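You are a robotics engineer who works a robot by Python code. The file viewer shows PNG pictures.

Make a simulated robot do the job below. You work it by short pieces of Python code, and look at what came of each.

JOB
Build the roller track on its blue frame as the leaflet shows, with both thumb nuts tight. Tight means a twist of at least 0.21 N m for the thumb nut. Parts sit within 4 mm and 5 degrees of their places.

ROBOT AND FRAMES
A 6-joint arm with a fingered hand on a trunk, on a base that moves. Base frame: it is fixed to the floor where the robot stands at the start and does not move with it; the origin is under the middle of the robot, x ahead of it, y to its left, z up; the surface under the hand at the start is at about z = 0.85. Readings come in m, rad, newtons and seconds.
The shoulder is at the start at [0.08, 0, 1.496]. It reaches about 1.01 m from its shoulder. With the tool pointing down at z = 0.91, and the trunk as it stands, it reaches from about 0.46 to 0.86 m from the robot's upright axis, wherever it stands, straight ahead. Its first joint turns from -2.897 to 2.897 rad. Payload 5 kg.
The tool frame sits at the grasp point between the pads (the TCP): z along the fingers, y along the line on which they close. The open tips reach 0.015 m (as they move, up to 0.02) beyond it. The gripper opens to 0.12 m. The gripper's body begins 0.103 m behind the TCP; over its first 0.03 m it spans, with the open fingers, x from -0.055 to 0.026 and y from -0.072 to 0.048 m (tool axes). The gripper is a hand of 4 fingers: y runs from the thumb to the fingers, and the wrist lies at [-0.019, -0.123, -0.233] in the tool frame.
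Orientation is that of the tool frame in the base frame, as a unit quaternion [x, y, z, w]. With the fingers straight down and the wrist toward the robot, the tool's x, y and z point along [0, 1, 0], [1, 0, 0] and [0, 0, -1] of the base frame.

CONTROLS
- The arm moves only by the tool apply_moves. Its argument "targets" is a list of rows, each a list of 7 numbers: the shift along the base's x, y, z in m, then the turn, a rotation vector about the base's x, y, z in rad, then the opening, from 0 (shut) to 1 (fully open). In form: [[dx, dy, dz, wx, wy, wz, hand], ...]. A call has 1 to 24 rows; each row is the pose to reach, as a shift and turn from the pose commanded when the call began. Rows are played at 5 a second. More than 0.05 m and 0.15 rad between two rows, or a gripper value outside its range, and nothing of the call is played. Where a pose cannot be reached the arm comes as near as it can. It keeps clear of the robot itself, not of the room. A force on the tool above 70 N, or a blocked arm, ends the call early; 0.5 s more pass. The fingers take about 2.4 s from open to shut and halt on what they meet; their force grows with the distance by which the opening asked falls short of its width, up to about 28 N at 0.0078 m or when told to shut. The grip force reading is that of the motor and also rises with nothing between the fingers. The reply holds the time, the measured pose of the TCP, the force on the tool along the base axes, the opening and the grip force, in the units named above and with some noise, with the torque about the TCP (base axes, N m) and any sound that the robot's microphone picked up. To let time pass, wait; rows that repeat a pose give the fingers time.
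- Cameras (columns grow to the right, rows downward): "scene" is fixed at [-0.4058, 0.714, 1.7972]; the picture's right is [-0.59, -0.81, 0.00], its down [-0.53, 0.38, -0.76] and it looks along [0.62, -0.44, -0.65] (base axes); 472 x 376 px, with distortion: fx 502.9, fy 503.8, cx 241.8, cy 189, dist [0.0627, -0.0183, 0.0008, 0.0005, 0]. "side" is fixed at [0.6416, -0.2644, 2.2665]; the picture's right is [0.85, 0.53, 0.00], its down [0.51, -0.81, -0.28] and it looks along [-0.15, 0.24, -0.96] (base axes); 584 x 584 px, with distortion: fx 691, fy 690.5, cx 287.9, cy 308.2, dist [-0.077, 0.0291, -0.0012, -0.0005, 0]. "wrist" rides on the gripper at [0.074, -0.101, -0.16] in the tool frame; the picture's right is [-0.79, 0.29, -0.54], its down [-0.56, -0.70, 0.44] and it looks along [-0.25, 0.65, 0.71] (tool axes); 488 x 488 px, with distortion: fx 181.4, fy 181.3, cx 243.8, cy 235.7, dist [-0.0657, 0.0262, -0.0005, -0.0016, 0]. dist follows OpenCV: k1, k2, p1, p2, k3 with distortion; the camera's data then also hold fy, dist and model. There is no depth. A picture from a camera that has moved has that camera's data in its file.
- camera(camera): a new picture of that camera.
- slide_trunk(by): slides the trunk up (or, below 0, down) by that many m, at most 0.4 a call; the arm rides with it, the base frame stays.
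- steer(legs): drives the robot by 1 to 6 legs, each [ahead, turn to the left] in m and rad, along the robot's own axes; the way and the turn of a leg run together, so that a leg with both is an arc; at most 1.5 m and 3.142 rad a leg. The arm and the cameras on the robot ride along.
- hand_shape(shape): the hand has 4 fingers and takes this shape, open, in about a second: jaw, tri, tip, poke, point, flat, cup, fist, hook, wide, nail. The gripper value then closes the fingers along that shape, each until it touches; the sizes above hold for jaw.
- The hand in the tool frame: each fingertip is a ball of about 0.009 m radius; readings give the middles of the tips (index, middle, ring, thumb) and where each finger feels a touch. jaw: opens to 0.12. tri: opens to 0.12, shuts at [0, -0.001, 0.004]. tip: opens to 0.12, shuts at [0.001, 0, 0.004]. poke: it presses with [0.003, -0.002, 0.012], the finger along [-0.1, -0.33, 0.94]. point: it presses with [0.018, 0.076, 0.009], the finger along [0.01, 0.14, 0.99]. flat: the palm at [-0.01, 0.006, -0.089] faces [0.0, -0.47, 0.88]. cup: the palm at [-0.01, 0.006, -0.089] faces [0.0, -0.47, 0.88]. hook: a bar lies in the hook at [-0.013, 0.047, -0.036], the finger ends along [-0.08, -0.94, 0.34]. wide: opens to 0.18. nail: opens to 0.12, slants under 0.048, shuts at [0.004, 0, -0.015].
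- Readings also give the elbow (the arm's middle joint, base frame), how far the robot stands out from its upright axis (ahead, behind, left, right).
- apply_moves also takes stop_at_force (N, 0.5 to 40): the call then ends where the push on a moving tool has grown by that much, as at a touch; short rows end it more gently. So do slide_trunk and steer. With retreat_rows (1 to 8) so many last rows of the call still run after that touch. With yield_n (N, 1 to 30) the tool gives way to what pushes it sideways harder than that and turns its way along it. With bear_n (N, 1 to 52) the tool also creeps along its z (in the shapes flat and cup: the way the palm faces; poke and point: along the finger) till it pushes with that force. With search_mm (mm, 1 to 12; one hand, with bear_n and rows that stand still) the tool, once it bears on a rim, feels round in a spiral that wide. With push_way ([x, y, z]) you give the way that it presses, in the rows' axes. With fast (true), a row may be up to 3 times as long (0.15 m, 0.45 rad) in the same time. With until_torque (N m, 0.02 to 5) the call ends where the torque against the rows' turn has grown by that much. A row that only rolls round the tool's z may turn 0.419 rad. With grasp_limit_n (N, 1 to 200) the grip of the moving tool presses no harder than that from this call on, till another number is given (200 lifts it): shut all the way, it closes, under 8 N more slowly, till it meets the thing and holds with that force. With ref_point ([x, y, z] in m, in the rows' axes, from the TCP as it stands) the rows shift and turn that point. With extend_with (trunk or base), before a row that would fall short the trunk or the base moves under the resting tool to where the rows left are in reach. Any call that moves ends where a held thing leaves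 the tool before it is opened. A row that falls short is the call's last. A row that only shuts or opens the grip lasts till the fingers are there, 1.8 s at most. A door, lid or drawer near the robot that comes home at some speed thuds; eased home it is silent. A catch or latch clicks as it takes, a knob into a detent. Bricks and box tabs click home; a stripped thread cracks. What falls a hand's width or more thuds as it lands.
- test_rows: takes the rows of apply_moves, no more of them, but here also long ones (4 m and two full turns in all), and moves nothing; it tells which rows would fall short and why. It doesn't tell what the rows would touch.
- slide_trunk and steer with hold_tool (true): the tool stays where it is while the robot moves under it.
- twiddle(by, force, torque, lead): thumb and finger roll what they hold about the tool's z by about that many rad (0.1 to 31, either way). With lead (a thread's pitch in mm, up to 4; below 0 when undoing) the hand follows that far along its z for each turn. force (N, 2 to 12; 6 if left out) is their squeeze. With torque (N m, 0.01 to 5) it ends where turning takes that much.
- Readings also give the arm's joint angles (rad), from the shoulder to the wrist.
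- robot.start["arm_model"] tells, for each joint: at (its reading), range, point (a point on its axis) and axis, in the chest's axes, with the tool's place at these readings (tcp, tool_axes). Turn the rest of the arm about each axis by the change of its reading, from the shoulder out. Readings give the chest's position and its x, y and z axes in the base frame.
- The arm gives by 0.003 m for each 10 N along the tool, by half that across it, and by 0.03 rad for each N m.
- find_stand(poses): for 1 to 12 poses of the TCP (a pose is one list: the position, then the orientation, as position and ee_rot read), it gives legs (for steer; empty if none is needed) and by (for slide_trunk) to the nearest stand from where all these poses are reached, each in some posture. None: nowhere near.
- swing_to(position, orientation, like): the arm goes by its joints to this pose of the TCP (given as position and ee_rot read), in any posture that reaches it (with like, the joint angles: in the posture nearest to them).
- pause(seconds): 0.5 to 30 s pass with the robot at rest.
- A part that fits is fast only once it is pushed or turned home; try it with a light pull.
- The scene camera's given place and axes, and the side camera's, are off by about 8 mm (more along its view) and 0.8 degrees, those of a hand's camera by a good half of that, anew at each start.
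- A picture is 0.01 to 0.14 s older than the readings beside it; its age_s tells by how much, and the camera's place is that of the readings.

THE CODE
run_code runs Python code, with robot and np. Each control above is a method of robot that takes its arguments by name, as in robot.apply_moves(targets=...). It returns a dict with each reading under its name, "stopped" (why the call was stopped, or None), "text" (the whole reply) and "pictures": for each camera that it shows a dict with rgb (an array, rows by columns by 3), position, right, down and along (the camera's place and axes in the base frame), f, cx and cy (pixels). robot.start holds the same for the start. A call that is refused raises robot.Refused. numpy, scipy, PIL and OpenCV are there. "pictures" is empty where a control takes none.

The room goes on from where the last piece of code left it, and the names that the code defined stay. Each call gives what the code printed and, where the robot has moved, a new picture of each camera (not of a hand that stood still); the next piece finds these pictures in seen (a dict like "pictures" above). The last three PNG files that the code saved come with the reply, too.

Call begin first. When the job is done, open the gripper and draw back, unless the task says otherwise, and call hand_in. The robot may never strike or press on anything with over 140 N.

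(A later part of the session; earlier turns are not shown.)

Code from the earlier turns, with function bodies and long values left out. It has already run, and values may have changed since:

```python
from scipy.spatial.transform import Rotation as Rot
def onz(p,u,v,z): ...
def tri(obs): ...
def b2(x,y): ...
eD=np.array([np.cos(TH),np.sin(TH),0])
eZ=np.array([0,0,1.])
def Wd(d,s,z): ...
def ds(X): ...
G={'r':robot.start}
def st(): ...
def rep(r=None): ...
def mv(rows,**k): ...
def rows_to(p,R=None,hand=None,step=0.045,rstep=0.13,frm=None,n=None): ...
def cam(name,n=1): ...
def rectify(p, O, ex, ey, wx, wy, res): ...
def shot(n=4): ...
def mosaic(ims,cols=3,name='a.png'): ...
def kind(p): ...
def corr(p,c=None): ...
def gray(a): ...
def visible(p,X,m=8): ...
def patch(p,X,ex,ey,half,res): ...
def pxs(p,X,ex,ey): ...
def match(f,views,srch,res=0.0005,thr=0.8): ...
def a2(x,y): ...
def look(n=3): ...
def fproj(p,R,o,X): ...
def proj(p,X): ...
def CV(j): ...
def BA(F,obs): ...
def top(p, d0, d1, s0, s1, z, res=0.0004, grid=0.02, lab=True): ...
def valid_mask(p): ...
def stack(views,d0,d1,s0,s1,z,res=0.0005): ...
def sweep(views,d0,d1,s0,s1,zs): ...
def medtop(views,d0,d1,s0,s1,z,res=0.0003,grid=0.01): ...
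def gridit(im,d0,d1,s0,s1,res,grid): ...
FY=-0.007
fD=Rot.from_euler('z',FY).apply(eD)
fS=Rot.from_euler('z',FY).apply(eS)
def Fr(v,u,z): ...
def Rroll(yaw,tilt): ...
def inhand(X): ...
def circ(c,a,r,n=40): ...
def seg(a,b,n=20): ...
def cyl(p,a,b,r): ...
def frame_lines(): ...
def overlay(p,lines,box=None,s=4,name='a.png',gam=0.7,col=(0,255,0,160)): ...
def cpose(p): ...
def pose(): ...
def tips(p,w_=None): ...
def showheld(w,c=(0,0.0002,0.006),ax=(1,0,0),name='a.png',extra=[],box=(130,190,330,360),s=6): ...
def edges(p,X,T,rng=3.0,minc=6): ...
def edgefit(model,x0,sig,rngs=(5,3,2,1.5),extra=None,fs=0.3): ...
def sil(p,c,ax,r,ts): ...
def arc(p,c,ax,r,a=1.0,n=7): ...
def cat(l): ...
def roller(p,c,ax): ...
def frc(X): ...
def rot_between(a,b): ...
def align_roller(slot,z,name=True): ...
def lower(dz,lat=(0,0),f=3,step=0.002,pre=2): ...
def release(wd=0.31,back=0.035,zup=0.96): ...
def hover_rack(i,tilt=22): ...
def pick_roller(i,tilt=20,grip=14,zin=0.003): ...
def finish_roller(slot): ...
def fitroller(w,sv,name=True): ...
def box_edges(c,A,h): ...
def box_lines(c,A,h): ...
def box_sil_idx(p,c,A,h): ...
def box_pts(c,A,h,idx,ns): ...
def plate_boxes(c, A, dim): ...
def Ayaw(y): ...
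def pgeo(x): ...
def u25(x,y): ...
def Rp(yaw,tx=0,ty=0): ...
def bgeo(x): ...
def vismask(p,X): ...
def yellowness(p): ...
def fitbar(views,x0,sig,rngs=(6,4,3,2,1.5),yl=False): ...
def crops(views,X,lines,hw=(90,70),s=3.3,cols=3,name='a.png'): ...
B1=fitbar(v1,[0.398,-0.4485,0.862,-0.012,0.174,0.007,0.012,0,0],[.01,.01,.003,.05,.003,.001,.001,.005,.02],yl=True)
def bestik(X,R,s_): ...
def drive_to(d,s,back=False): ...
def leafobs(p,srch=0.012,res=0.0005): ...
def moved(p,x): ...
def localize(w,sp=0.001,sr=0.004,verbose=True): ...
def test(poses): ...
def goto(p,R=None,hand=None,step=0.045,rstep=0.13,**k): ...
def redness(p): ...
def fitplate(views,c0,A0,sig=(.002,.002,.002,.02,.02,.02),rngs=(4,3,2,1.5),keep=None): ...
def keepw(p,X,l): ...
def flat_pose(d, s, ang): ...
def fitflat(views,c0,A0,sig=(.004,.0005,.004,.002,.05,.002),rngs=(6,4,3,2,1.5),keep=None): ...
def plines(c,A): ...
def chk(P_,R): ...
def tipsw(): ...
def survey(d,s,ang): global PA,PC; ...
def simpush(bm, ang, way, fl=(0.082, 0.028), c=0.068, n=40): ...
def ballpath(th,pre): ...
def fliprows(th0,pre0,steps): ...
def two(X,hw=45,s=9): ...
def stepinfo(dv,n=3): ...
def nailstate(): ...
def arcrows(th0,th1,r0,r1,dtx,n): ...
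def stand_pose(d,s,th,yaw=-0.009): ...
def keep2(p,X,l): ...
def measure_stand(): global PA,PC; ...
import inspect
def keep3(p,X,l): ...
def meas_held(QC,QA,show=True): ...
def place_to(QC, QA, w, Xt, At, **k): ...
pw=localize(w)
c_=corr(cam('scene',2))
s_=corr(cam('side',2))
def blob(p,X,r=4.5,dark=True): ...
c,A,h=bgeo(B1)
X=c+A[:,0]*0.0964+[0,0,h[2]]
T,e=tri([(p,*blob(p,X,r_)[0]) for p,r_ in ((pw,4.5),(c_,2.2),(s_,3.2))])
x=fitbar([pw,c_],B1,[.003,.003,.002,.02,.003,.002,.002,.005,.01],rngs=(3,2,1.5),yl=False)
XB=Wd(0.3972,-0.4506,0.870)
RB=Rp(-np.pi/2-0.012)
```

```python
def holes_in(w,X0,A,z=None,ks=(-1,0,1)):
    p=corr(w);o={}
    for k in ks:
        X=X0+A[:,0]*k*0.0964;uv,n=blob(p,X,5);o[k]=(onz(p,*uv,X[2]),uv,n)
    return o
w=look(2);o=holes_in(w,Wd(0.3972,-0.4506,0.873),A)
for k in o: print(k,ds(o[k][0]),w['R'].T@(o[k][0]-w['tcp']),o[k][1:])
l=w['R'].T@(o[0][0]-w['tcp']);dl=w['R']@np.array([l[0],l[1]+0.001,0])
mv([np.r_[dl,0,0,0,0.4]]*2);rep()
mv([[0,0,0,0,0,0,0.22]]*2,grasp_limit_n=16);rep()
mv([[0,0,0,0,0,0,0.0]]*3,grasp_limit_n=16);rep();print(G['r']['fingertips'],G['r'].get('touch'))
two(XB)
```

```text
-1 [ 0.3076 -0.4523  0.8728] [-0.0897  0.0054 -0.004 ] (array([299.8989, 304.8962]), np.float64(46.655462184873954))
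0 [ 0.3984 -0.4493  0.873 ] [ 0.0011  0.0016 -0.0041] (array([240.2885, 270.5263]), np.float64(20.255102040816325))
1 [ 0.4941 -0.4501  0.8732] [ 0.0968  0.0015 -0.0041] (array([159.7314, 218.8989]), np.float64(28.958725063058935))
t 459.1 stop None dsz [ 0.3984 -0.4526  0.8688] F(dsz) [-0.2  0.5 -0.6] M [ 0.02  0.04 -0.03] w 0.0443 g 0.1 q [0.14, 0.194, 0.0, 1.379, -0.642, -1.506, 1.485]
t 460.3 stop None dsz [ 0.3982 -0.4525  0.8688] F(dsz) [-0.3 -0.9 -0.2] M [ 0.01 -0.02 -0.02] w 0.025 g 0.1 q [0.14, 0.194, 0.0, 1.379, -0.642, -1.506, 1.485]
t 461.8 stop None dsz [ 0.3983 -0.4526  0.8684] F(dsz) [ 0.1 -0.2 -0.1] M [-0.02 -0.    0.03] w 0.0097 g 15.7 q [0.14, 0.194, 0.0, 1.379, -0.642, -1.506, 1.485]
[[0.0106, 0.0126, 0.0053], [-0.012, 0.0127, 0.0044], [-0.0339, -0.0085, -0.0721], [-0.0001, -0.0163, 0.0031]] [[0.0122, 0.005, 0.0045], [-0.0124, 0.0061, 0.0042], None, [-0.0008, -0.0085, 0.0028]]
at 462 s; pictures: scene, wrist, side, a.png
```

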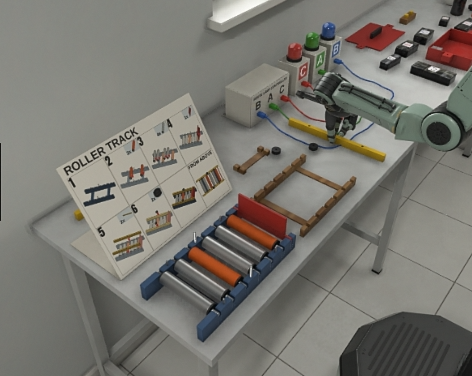

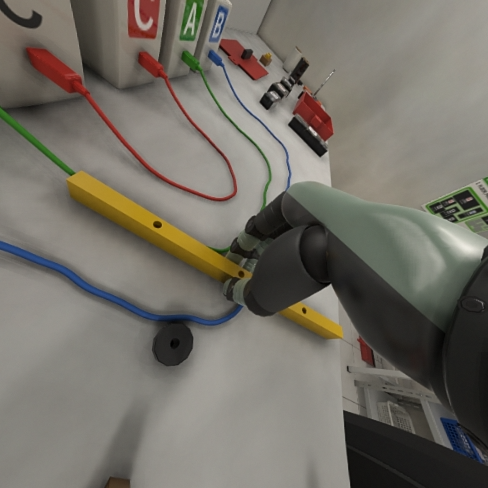

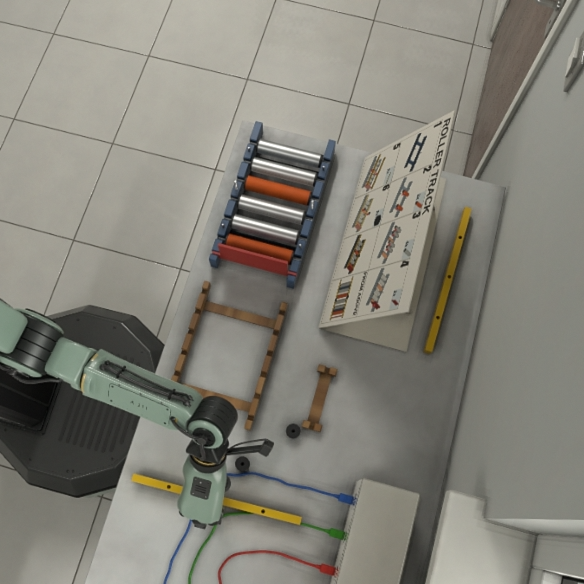

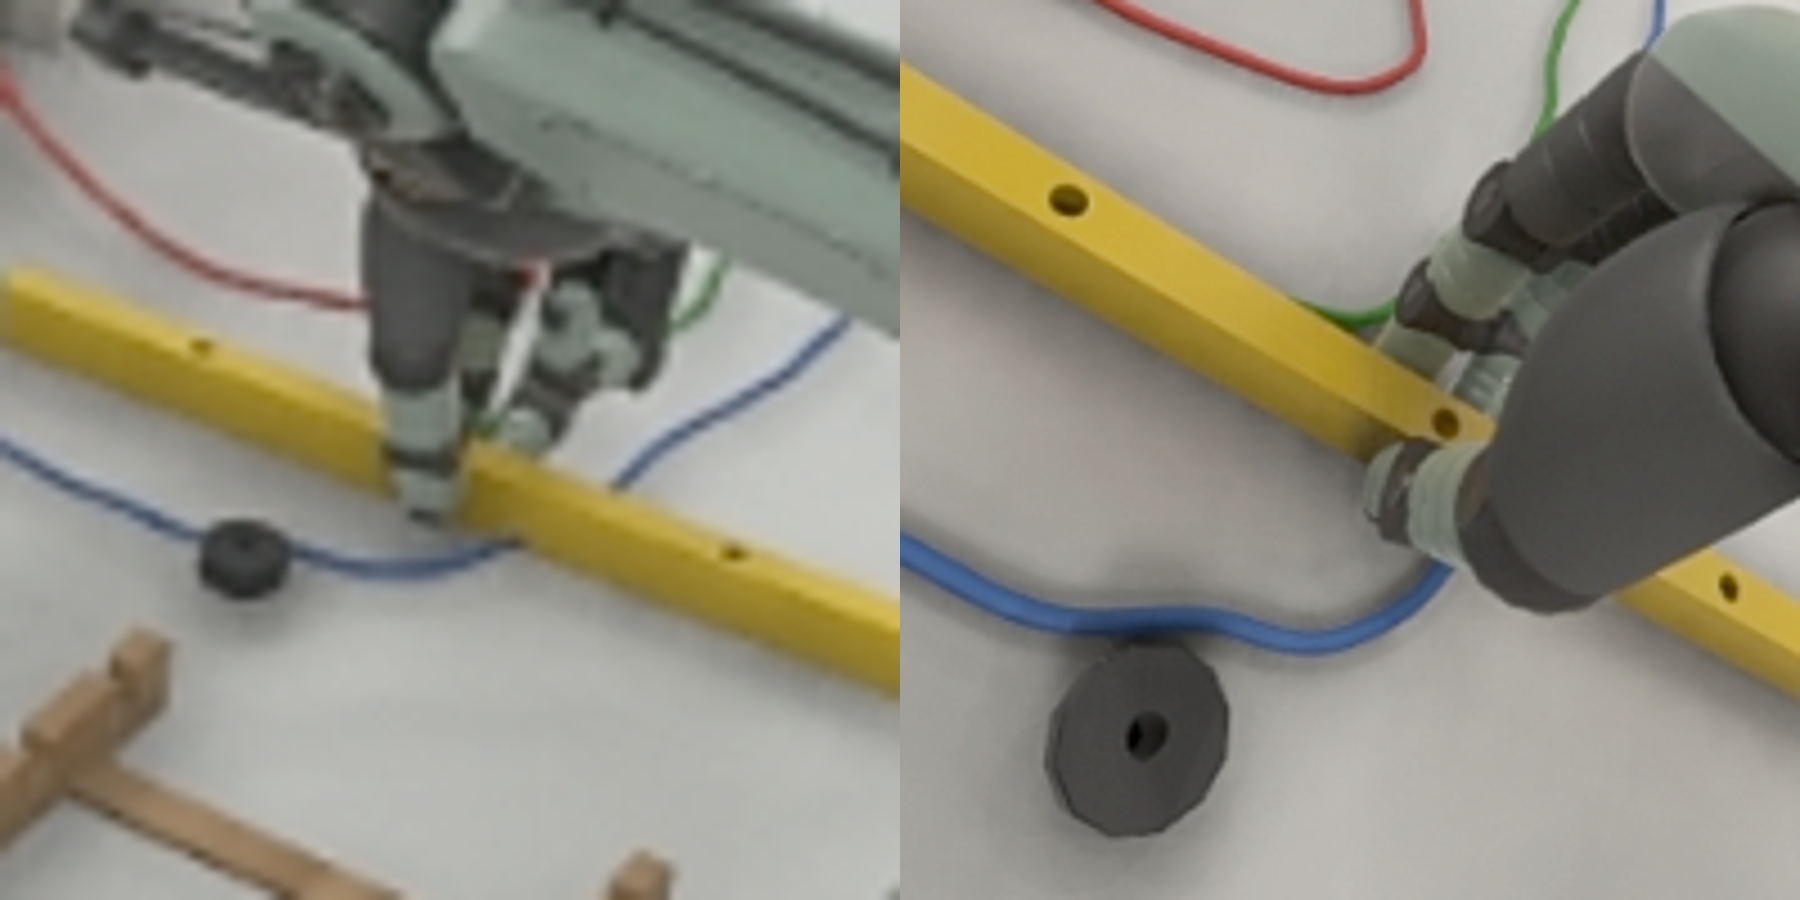

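```python
p,R=pose();goto(p+[0,0,0.012],None,step=0.003,stop_at_force=8);rep()
p,R=pose();goto(p+[0,0,0.03],None,step=0.006);rep();print(G['r']['fingertips'],G['r'].get('touch'))
def bar_from_tool(w,l=(0,-0.002,0.007)):
    X=ds(w['tcp']+w['R']@np.array(l));ax=ds(w['R'][:,0]);yaw=np.arctan2(ax[1],ax[0])
    return np.array([*X,yaw,0.1712,0.007,0.012,0,0])
def meas_bar(x0=None,side=False,show=True):
    w=look(2);pw=localize(w);c_=corr(cam('scene',2));vs=[pw,c_]
    if side: vs.append(corr(cam('side',2)))
    if x0 is None: x0=bar_from_tool(w)
    x=fitbar(vs,x0,[.003,.003,.003,.04,.0002,.0002,.0002,.04,.05],rngs=(6,4,3,2,1.5),yl=True)
    c,A,h=bgeo(x);print('in tool',w['R'].T@(c-w['tcp']),'axis',w['R'].T@A[:,0],'up',w['R'].T@A[:,2],'F',ds(G['r']['mean force']))
    if show: crops(vs,c,box_lines(c,A,h)+frame_lines(),hw=(130,100),s=3.6 if not side else 2.5,cols=3 if side else 2)
    return x,w,vs
xb,w,vs=meas_bar()
```

```text
t 463.2 stop None dsz [ 0.3981 -0.4518  0.8842] F(dsz) [-0.1  0.2 -1.4] M [ 0.01 -0.01  0.02] w 0.0097 g 15.9 q [0.138, 0.19, 0.0, 1.422, -0.641, -1.538, 1.463]
t 464.8 stop None dsz [ 0.3977 -0.4522  0.9119] F(dsz) [ 0.4 -0.4 -0.6] M [ 0.   -0.03  0.01] w 0.0097 g 15.8 q [0.138, 0.188, 0.0, 1.51, -0.641, -1.607, 1.41]
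[[0.0106, 0.0126, 0.0053], [-0.012, 0.0127, 0.0044], [-0.0327, -0.0045, -0.0779], [-0.0001, -0.0163, 0.0031]] [[0.0114, 0.0053, 0.0047], [-0.012, 0.0062, 0.0041], None, [0.0008, -0.0094, 0.0031]]
no marks
[ 0.3983 -0.4481  0.9057  0.0252  0.1706  0.0071  0.0118 -0.0006  0.0306] 0.03763340046064008
[ 0.3983 -0.448   0.9057  0.0252  0.1705  0.0072  0.0117 -0.0006  0.0303] 0.032859513045021486
in tool [-0.0008 -0.0026  0.0057] axis [ 0.9995 -0.0327  0.0022] up [ 0.0031  0.0281 -0.9996] F [ 0.1431 -0.1154 -0.74  ]
at 465 s; pictures: scene, wrist, side, a.png
```

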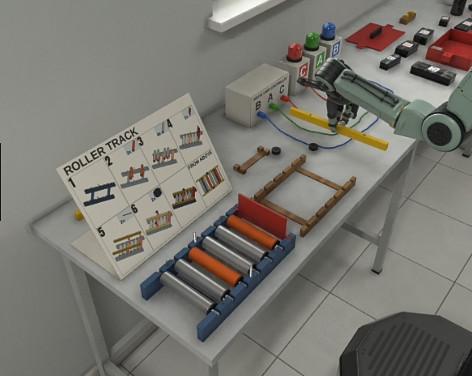

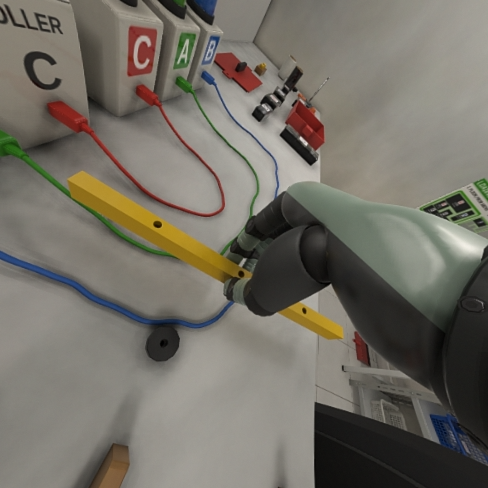

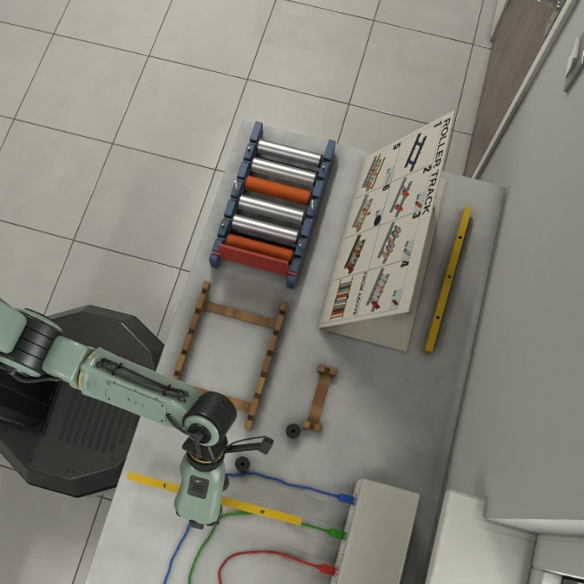

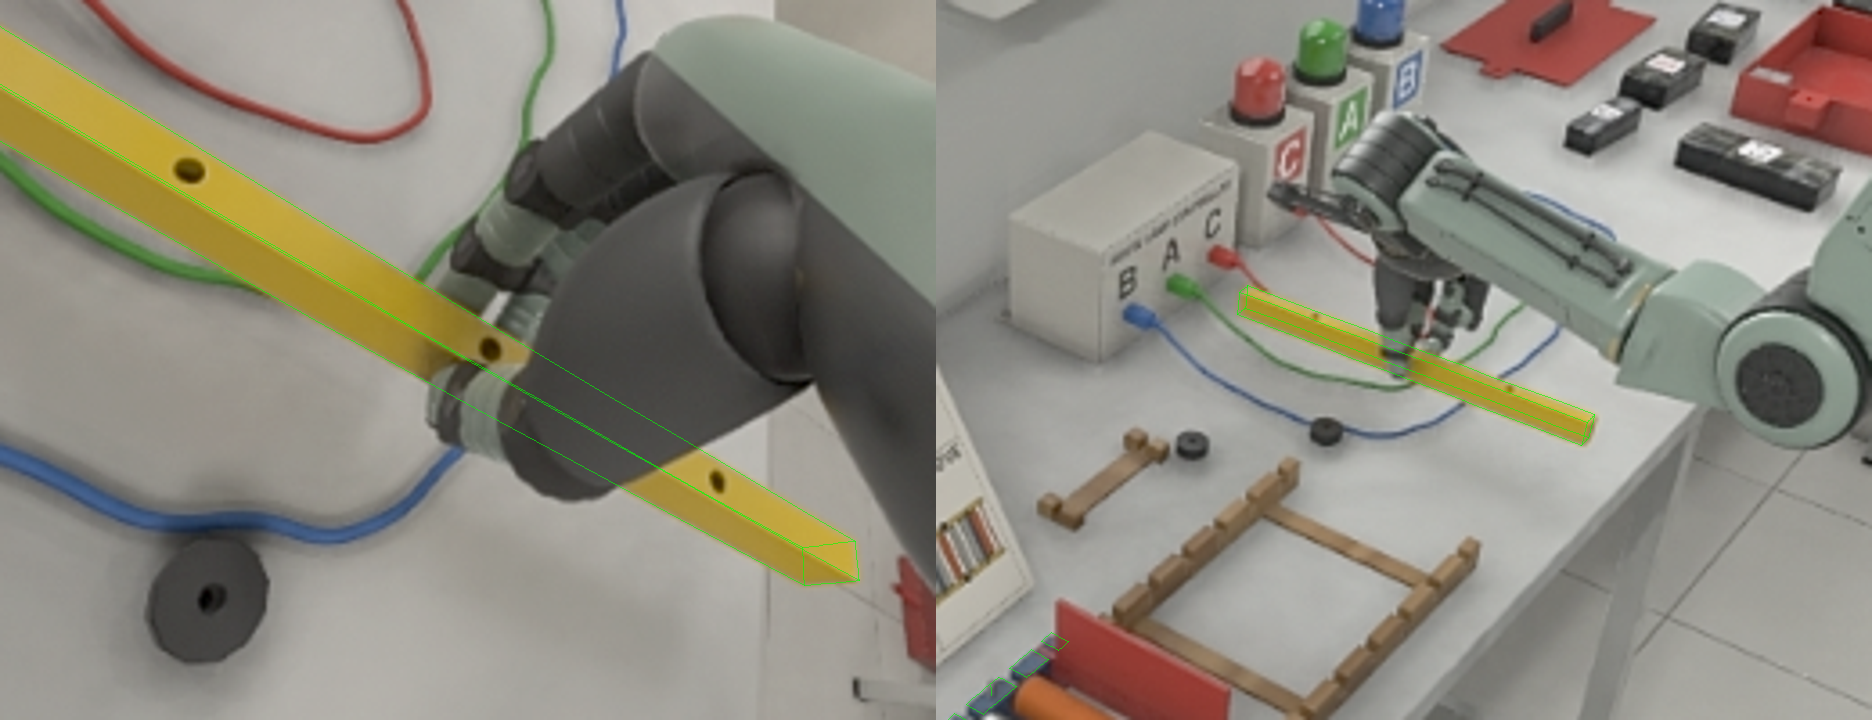

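```python
p,R=pose();goto(np.r_[p[:2],1.02],None,step=0.02);rep()
goto(Wd(0.41,-0.26,1.02),Rp(0.03),step=0.025,rstep=0.08);rep()
XT=Fr(0.0867,0,0.975)
print(test([(XT+[0,0,0.045],Rp(FY-0.033)),(XT-[0,0,0.062],Rp(FY-0.033))]))
goto(XT+[0,0,0.045],Rp(FY-0.033),step=0.03);rep()
goto(XT,Rp(FY-0.033),step=0.015);rep()
xb,w,vs=meas_bar(side=True)
```

```text
t 467.0 stop None dsz [ 0.3984 -0.4519  1.0206] F(dsz) [-0.8 -0.6 -0.8] M [-0.02 -0.05  0.  ] w 0.0096 g 16.0 q [0.14, 0.232, 0.0, 1.772, -0.67, -1.85, 1.222]
t 471.5 stop None dsz [ 0.41   -0.2595  1.0202] F(dsz) [ 0.6 -0.2 -1.5] M [0.   0.   0.05] w 0.0096 g 15.4 q [0.042, 0.01, 0.0, 2.053, 0.03, -1.412, -0.047]
every row is in reach
fingertips at the last pose, as now bent (base frame): [[0.36, 0.317, 0.908], [0.366, 0.294, 0.909], [0.354, 0.27, 0.991], [0.335, 0.299, 0.91]]
t 475.3 stop None dsz [0.423  0.1916 1.0209] F(dsz) [-0.5  0.  -0.8] M [-0.03 -0.   -0.01] w 0.0083 g 16.2 q [-0.857, 0.555, 0.0, 1.262, -0.501, -1.414, 0.899]
t 476.5 stop None dsz [0.4218 0.1894 0.973 ] F(dsz) [-0.8 -1.1 -0.8] M [-0.01  0.01 -0.04] w 0.0083 g 16.1 q [-0.86, 0.548, 0.0, 1.14, -0.527, -1.307, 0.97]
marks 13 cam shift [ 0.0007  0.0006 -0.0006] rot [-0.001  -0.0015  0.0012] tcp shift [ 0.0011  0.0005 -0.0004] res 0.05
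[ 0.4216  0.1911  0.966   1.5449  0.1712  0.0071  0.0119 -0.0035  0.0578] 0.05778180701022616
[ 0.4216  0.1911  0.966   1.5449  0.1712  0.0071  0.0118 -0.0035  0.0611] 0.05068790799463676
in tool [ 0.001  -0.0002  0.008 ] axis [ 0.9997 -0.0242 -0.0073] up [-0.0059  0.0594 -0.9982] F [-0.1083 -0.2599 -1.03  ]
at 477 s; pictures: scene, wrist, side, a.png
```

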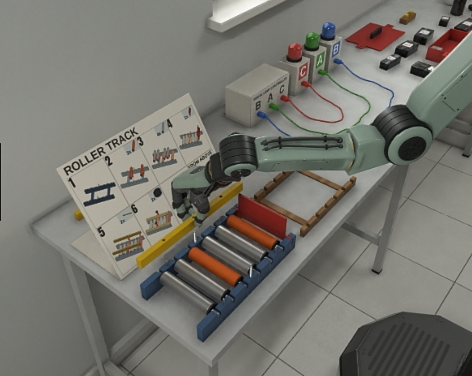

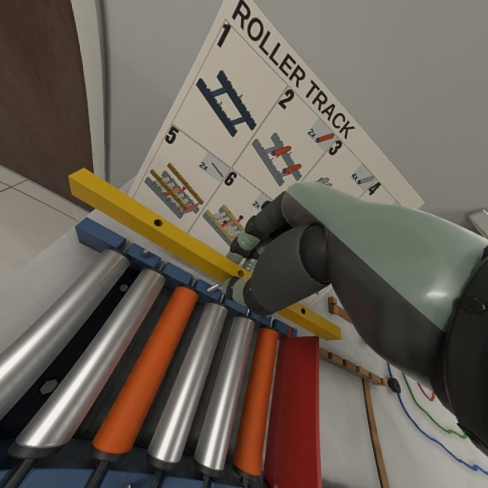

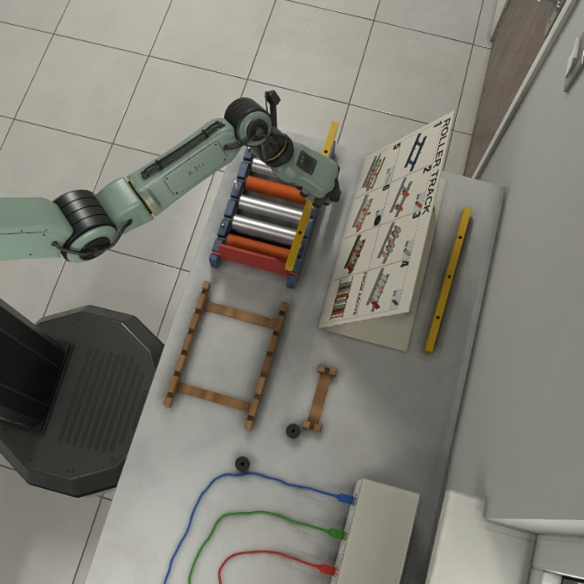

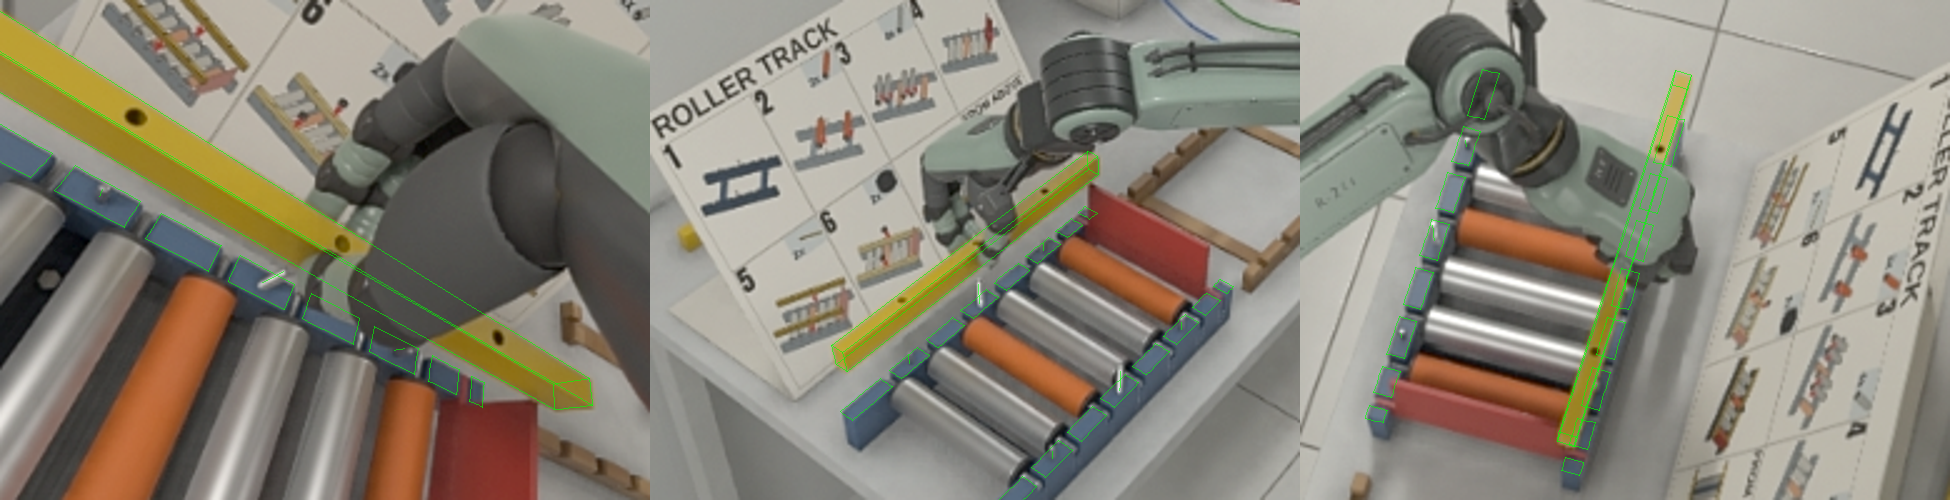

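```python
pw,c_,s_=vs
ims=[]
for p,X,hw in [(pw,Fr(0.0867,0,0.915),20),(c_,Fr(0.0867,0,0.915),20),(c_,Fr(-0.0867,0,0.915),20),(pw,Fr(0.0867,0.0964,0.90),20),(s_,Fr(-0.0867,0,0.915),20),(c_,Fr(-0.0867,0.0964,0.90),20)]:
    v,u,_=frc(X);L=[circ(Fr(v,u,z),eZ,0.003) if False else np.array([Fr(v+0.003*np.cos(a),u+0.003*np.sin(a),z) for a in np.linspace(0,2*np.pi,20)]) for z in ((0.895,0.93) if abs(u)<0.01 else (0.895,0.905))]
    uv=proj(p,X)[0].astype(int);ims.append(overlay(p,L,(uv[0]-hw,uv[1]-hw,uv[0]+hw,uv[1]+hw),15,None))
mosaic(ims,3)
c,A,h=bgeo(xb)
for k in (-1,0,1):
    X=c+A[:,0]*k*0.0964+A[:,2]*h[2];ob=[]
    for nm,p,r_ in (('w',pw,4.5),('sc',c_,2.2),('si',s_,3.2)):
        uv,n=blob(p,X,r_);print(k,nm,(uv-proj(p,X)[0]).round(2),round(n,1));ob.append((p,*uv))
    T,e=tri(ob if k else ob[:2]);print(frc(T),frc(X),np.round(e,4))
```

```text
-1 w [0.03 0.49] 14.5
-1 sc [-0.06  0.03] 2.9
-1 si [0.01 0.04] 6.3
[ 0.0838 -0.0971  0.9773] [ 0.0839 -0.0971  0.9774] [0.0004 0.0003 0.0002]
0 w [-0.32  0.69] 21.6
0 sc [2.51 1.79] 6.8
0 si [-6.72  4.61] 5.0
[ 0.0871 -0.0058  0.9687] [ 0.0858 -0.0007  0.9778] [0.0031 0.0031]
1 w [-0.05  0.87] 26.6
1 sc [-0.09 -0.09] 3.9
1 si [-0.05  0.49] 5.4
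[0.0878 0.0953 0.9773] [0.0876 0.0957 0.9781] [0.0005 0.0006 0.0003]
at 477 s; pictures: a.png
```

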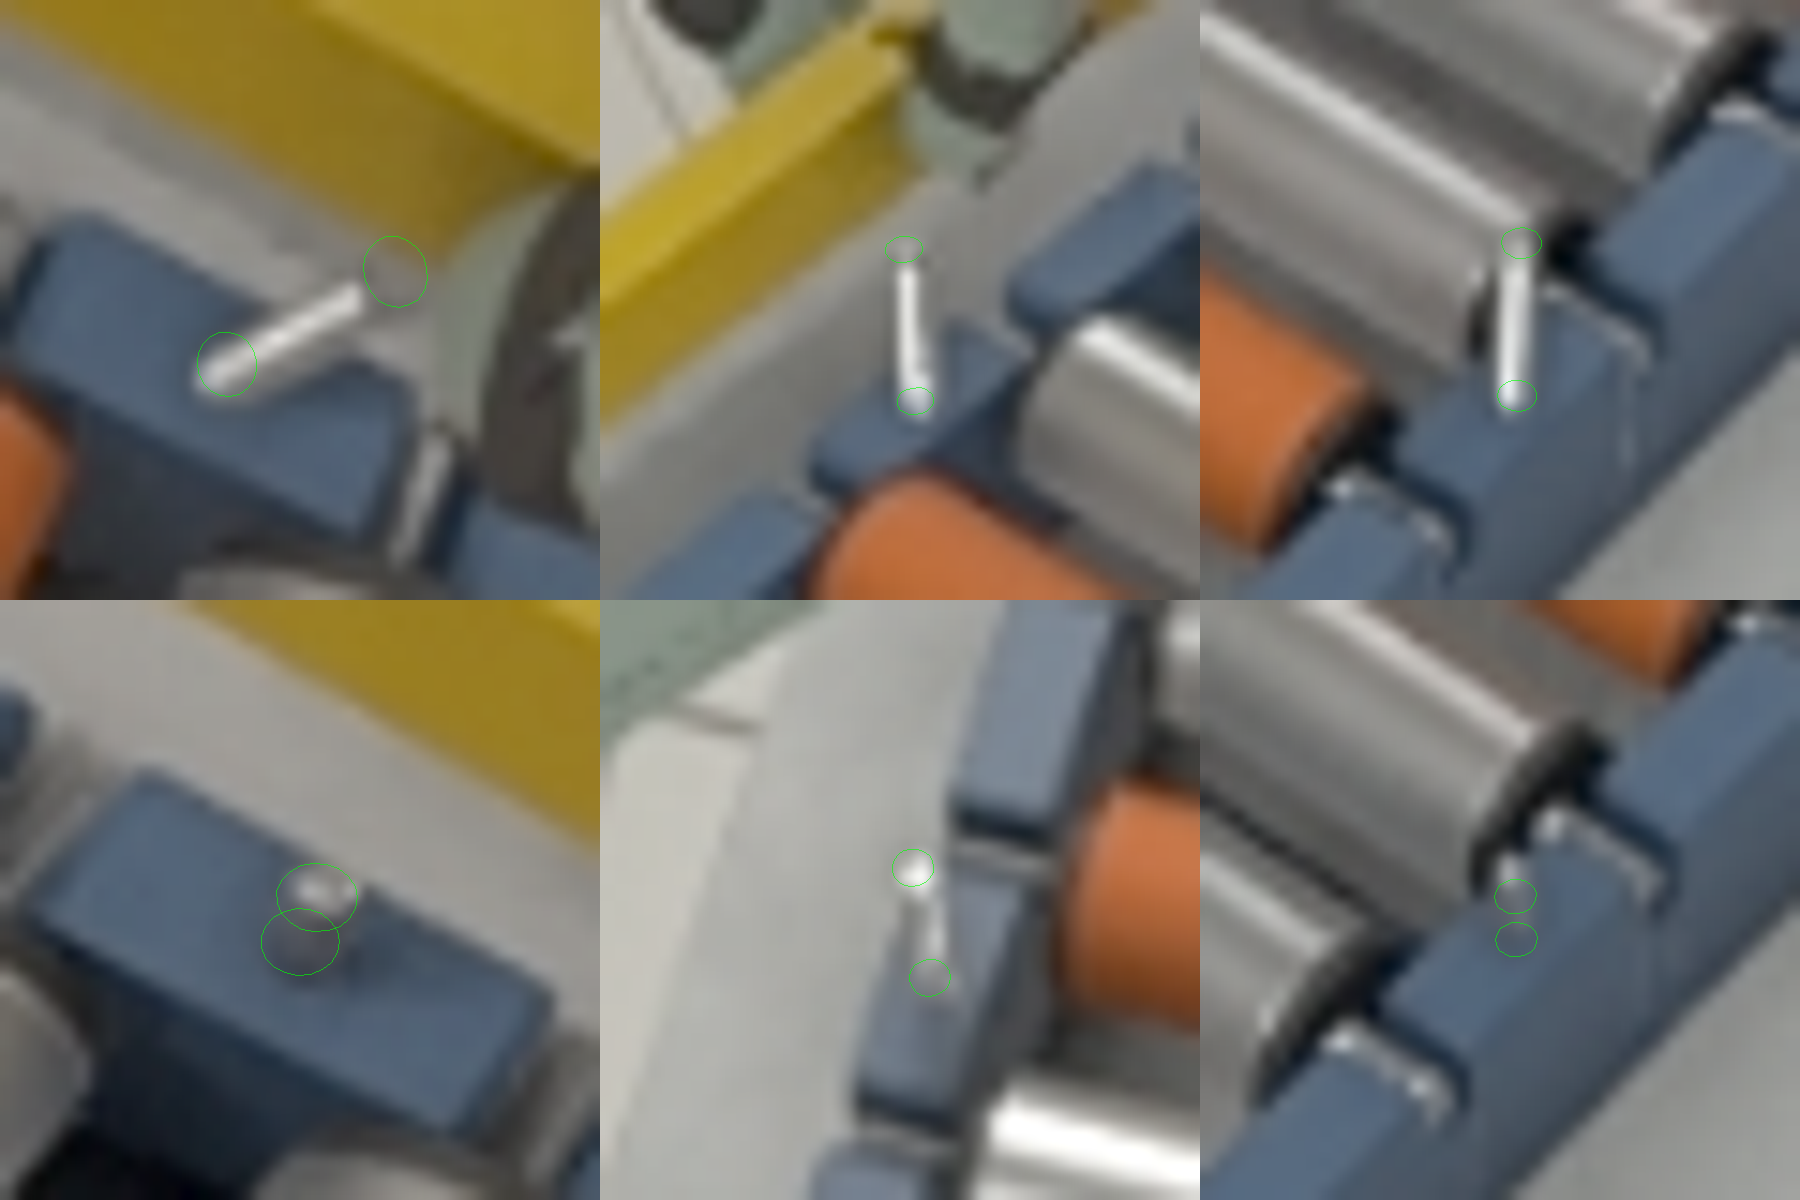

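```python
AT=np.c_[fS,-fD,eZ]
def bar_rep(x):
    c,A,h=bgeo(x)
    print('bottom holes',[frc(c+A[:,0]*k*0.0964-A[:,2]*h[2]) for k in(-1,0,1)],'roll deg',np.degrees(A[:,2]@fD).round(1))
def bar_to(x,w,v,zb,u=0,**k):
    c,A,h=bgeo(x);return place_to(c,A,w,Fr(v,u,zb+h[2]),AT,**k)
def xbar(v,zb,u=0): return np.array([*ds(Fr(v,u,zb+0.0118)),np.pi/2+FY,0.1712,0.0071,0.0118,0,0])
bar_rep(xb)
bar_to(xb,w,0.0867,0.935,step=0.006,rstep=0.02);rep()
xb,w,vs=meas_bar(xbar(0.0867,0.935),side=True);bar_rep(xb)
```

```text
bottom holes [array([ 0.0825, -0.097 ,  0.9539]), array([ 0.0843, -0.0006,  0.9542]), array([0.0861, 0.0958, 0.9545])] roll deg 3.5
t 478.1 stop None dsz [0.4232 0.1909 0.9551] F(dsz) [ 0.1 -0.6 -0.7] M [ 0.02  0.02 -0.01] w 0.0083 g 16.1 q [-0.874, 0.527, 0.0, 1.096, -0.59, -1.22, 1.021]
marks 13 cam shift [-0.0002 -0.0004 -0.0005] rot [-0.0021 -0.0015 -0.0011] tcp shift [-0.0001 -0.0008 -0.0002] res 0.05
[ 0.4236  0.1918  0.9466  1.5624  0.1713  0.0071  0.0118 -0.0024  0.0045] 0.04166898049113469
[ 0.4236  0.1918  0.9466  1.5623  0.1714  0.0071  0.0118 -0.0022  0.0048] 0.03209143663764064
in tool [-0.0007 -0.0014  0.0078] axis [ 0.9997 -0.0215 -0.007 ] up [-0.0057  0.0621 -0.9981] F [ 0.403   0.0579 -0.99  ]
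bottom holes [array([ 0.0868, -0.0963,  0.9346]), array([0.0869, 0.0001, 0.9348]), array([0.0871, 0.0965, 0.9351])] roll deg 0.3
at 479 s; pictures: scene, wrist, side, a.png
```

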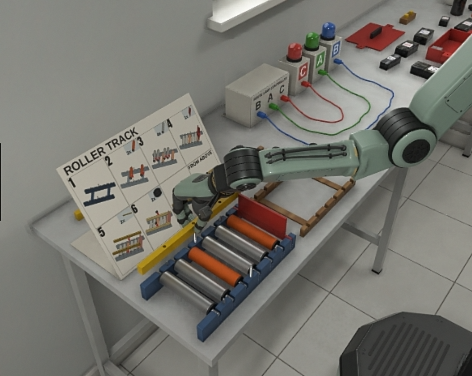

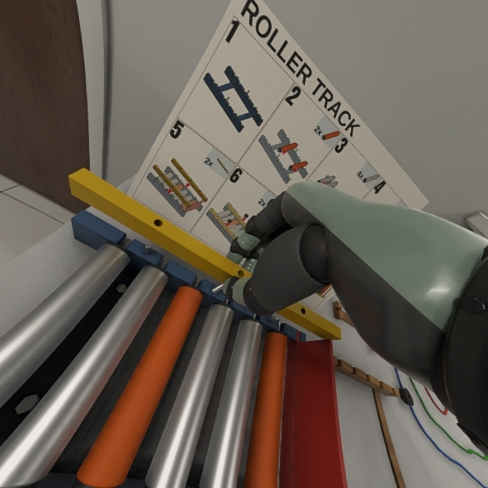

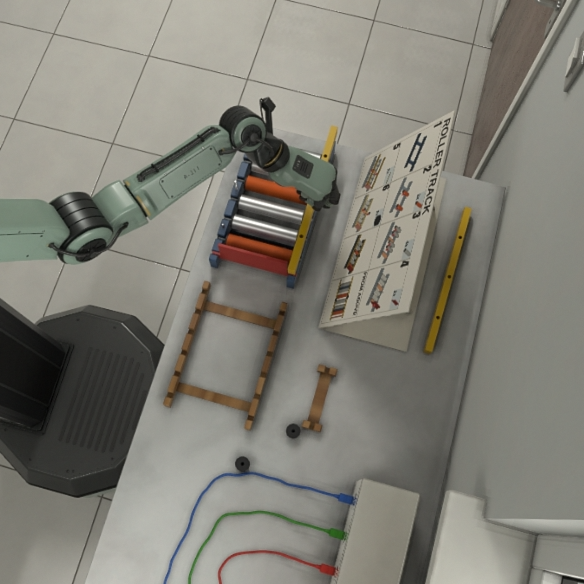

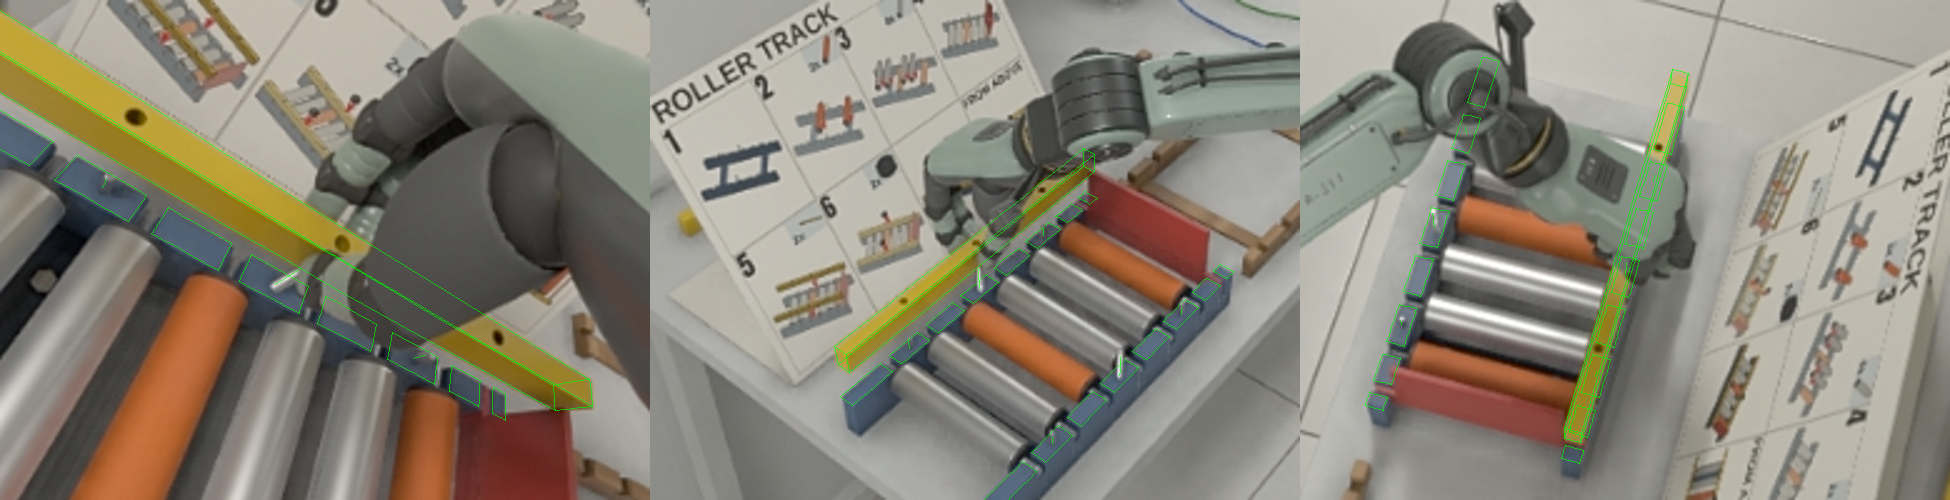

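```python
z0=w['tcp'][2]
lower(0.022,f=2.5,step=0.0015)
dz=z0-pose()[0][2];print('went',dz)
xb,w,vs=meas_bar(xbar(0.0867,0.935-dz),side=True);bar_rep(xb)
```

```text
t 481.9 stop None dsz [0.423  0.1917 0.9336] F(dsz) [-1.1 -0.3 -0.9] M [0.01 0.01 0.02] w 0.0081 g 16.0 q [-0.878, 0.532, 0.0, 1.025, -0.604, -1.168, 1.061]
went 0.020137824991896647
marks 11 cam shift [-0.0007 -0.0001 -0.0008] rot [-0.0017  0.0015 -0.0006] tcp shift [-0.001  -0.0005 -0.0009] res 0.03
[0.4227 0.1926 0.9259 1.5499 0.1713 0.0072 0.0118 0.0263 0.0042] 0.05792651304318142
[0.4227 0.1925 0.9259 1.5499 0.1713 0.0072 0.0118 0.0263 0.0033] 0.04557997935886764
in tool [-0.0003 -0.0023  0.0085] axis [ 0.9997 -0.0124  0.0212] up [ 0.0219  0.0622 -0.9978] F [-0.2692 -0.2749 -1.09  ]
bottom holes [array([ 0.0847, -0.0959,  0.9167]), array([0.0861, 0.0005, 0.9142]), array([0.0874, 0.0969, 0.9116])] roll deg 0.2
at 482 s; pictures: scene, wrist, side, a.png
```

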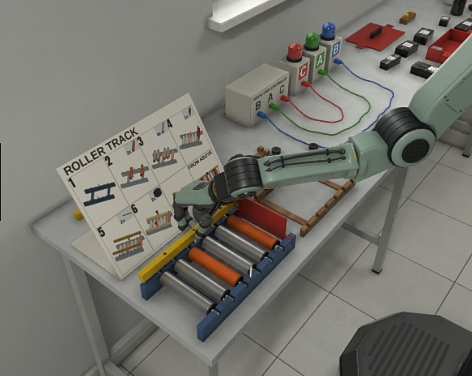

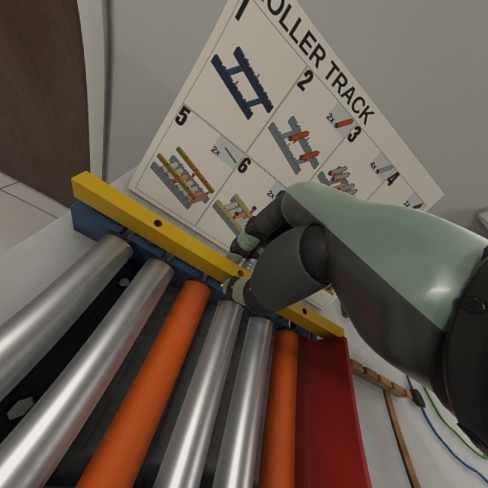

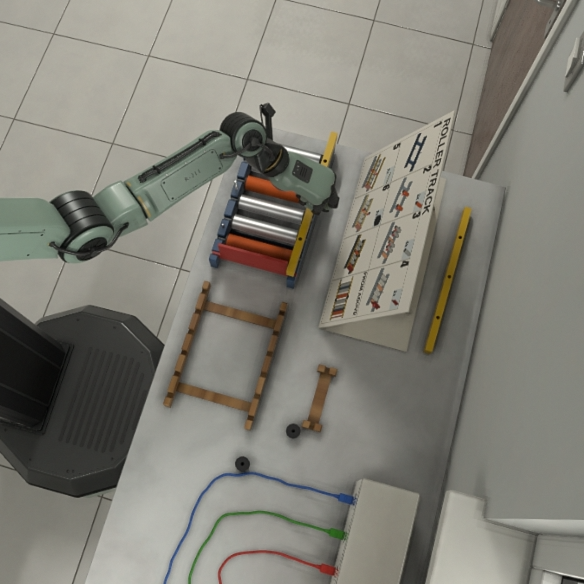

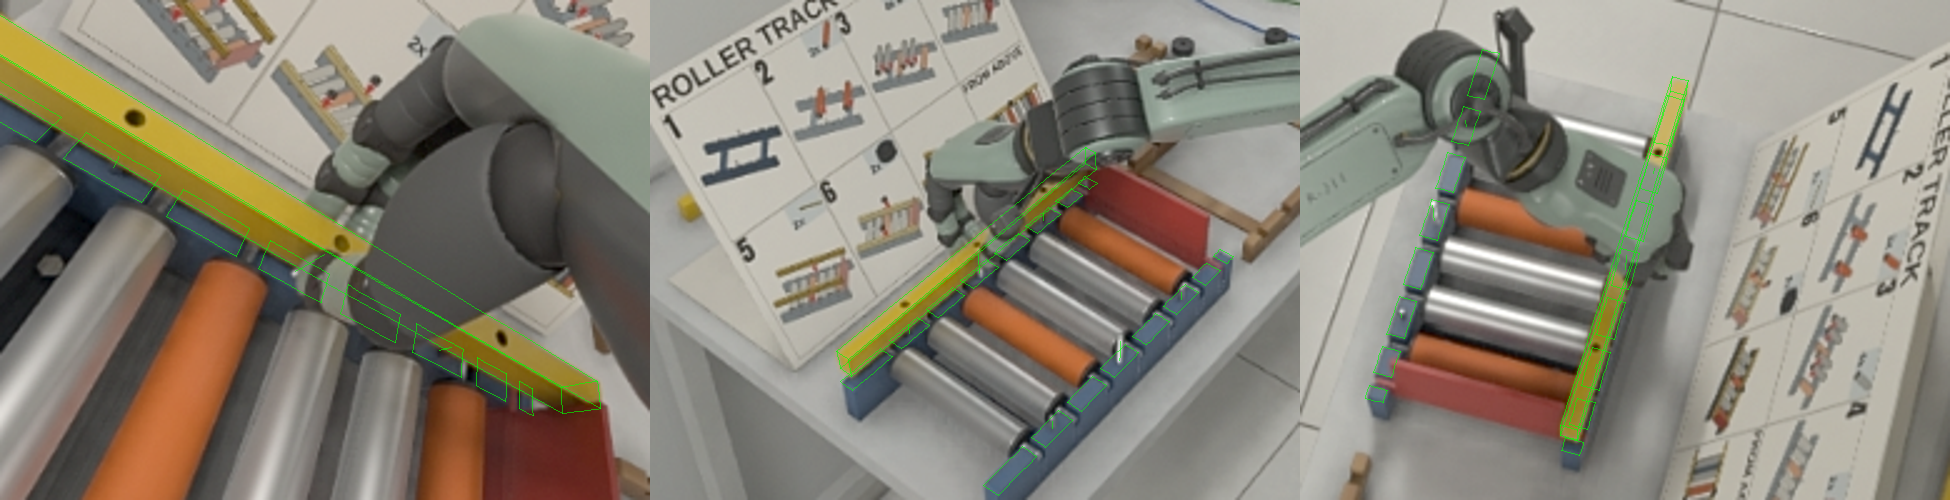

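```python
pw,c_,s_=vs
ims=[]
for p,X,hw in [(pw,Fr(0.0867,-0.13,0.915),40),(c_,Fr(0.0867,-0.13,0.915),30),(s_,Fr(0.0867,-0.13,0.915),30),(pw,Fr(0.0867,0.0964,0.905),40),(c_,Fr(0.0867,0.0964,0.905),30),(s_,Fr(0.0867,0.12,0.90),30)]:
    uv=proj(p,X)[0].astype(int);ims.append(overlay(p,[],(uv[0]-hw,uv[1]-hw,uv[0]+hw,uv[1]+hw),300/hw,None))
mosaic(ims,3)
```

```text
at 482 s; pictures: a.png
```

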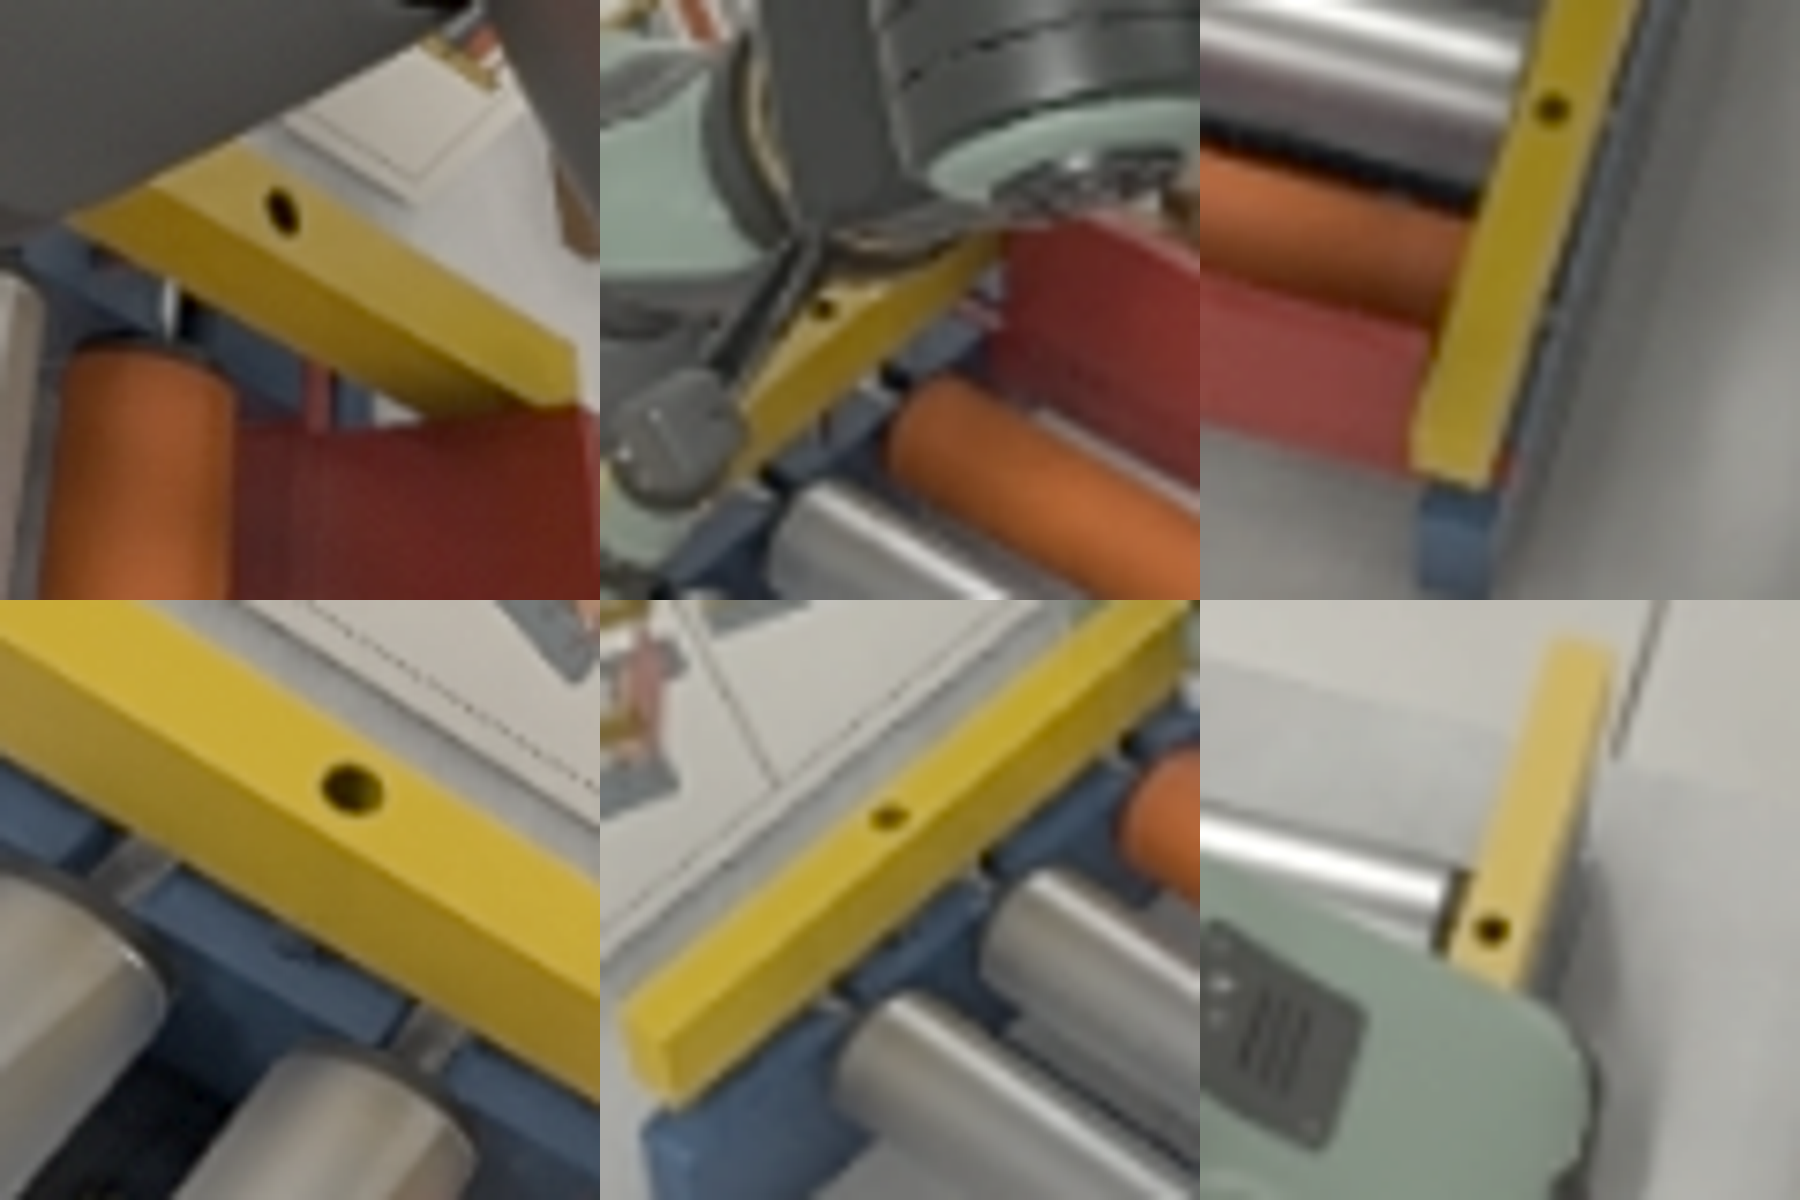

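```python
def bar_corr(x,w,v,zb,gain=1.0,f=3):
    # relative correction: rotate about the bar's bottom middle hole, shift it to the stud
    c,A,h=bgeo(x);Xb=c-A[:,2]*h[2];rv=gain*Rot.from_matrix(AT@A.T).as_rotvec();dX=Fr(v,0,zb)-Xb
    dT=dX+np.cross(rv,w['tcp']-Xb);n=max(3,int(np.ceil(np.linalg.norm(dT)/0.0015)))
    print('dT',dT@fD,dT@fS,dT[2],'rv',ds(rv))
    mv([np.r_[dT*(i+1)/n,rv*(i+1)/n,G['hand']] for i in range(n)],stop_at_force=f);rep()
bar_corr(xb,w,0.0867,0.9142)
xb,w,vs=meas_bar(xbar(0.0867,0.9142),side=True);bar_rep(xb)
```

```text
dT 0.0005693146208767371 -0.0010114741921169771 6.545985099671287e-05 rv [ 0.0262 -0.0037  0.014 ]
t 483.2 stop None dsz [0.4243 0.1917 0.9329] F(dsz) [-1.4  0.5 -1.5] M [ 0.04  0.05 -0.04] w 0.008 g 15.8 q [-0.867, 0.51, 0.0, 1.059, -0.588, -1.141, 1.045]
marks 12 cam shift [ 0.0002 -0.0012 -0.0001] rot [ 0.0006 -0.0011 -0.0005] tcp shift [ 0.0003 -0.0012 -0.0001] res 0.09
[ 0.4231  0.1918  0.9254  1.566   0.1712  0.0072  0.0118 -0.002   0.0095] 0.05729195817446349
[ 0.4231  0.1918  0.9254  1.5659  0.1713  0.0072  0.0118 -0.002   0.0105] 0.046877864228604335
in tool [-0.0008 -0.0013  0.0076] axis [ 0.9998 -0.0098  0.0166] up [ 0.0173  0.0752 -0.997 ] F [-1.8356  0.3873 -1.59  ]
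bottom holes [array([ 0.0866, -0.0963,  0.9134]), array([0.0864, 0.0001, 0.9136]), array([0.0862, 0.0965, 0.9138])] roll deg 0.6
at 484 s; pictures: scene, wrist, side, a.png
```

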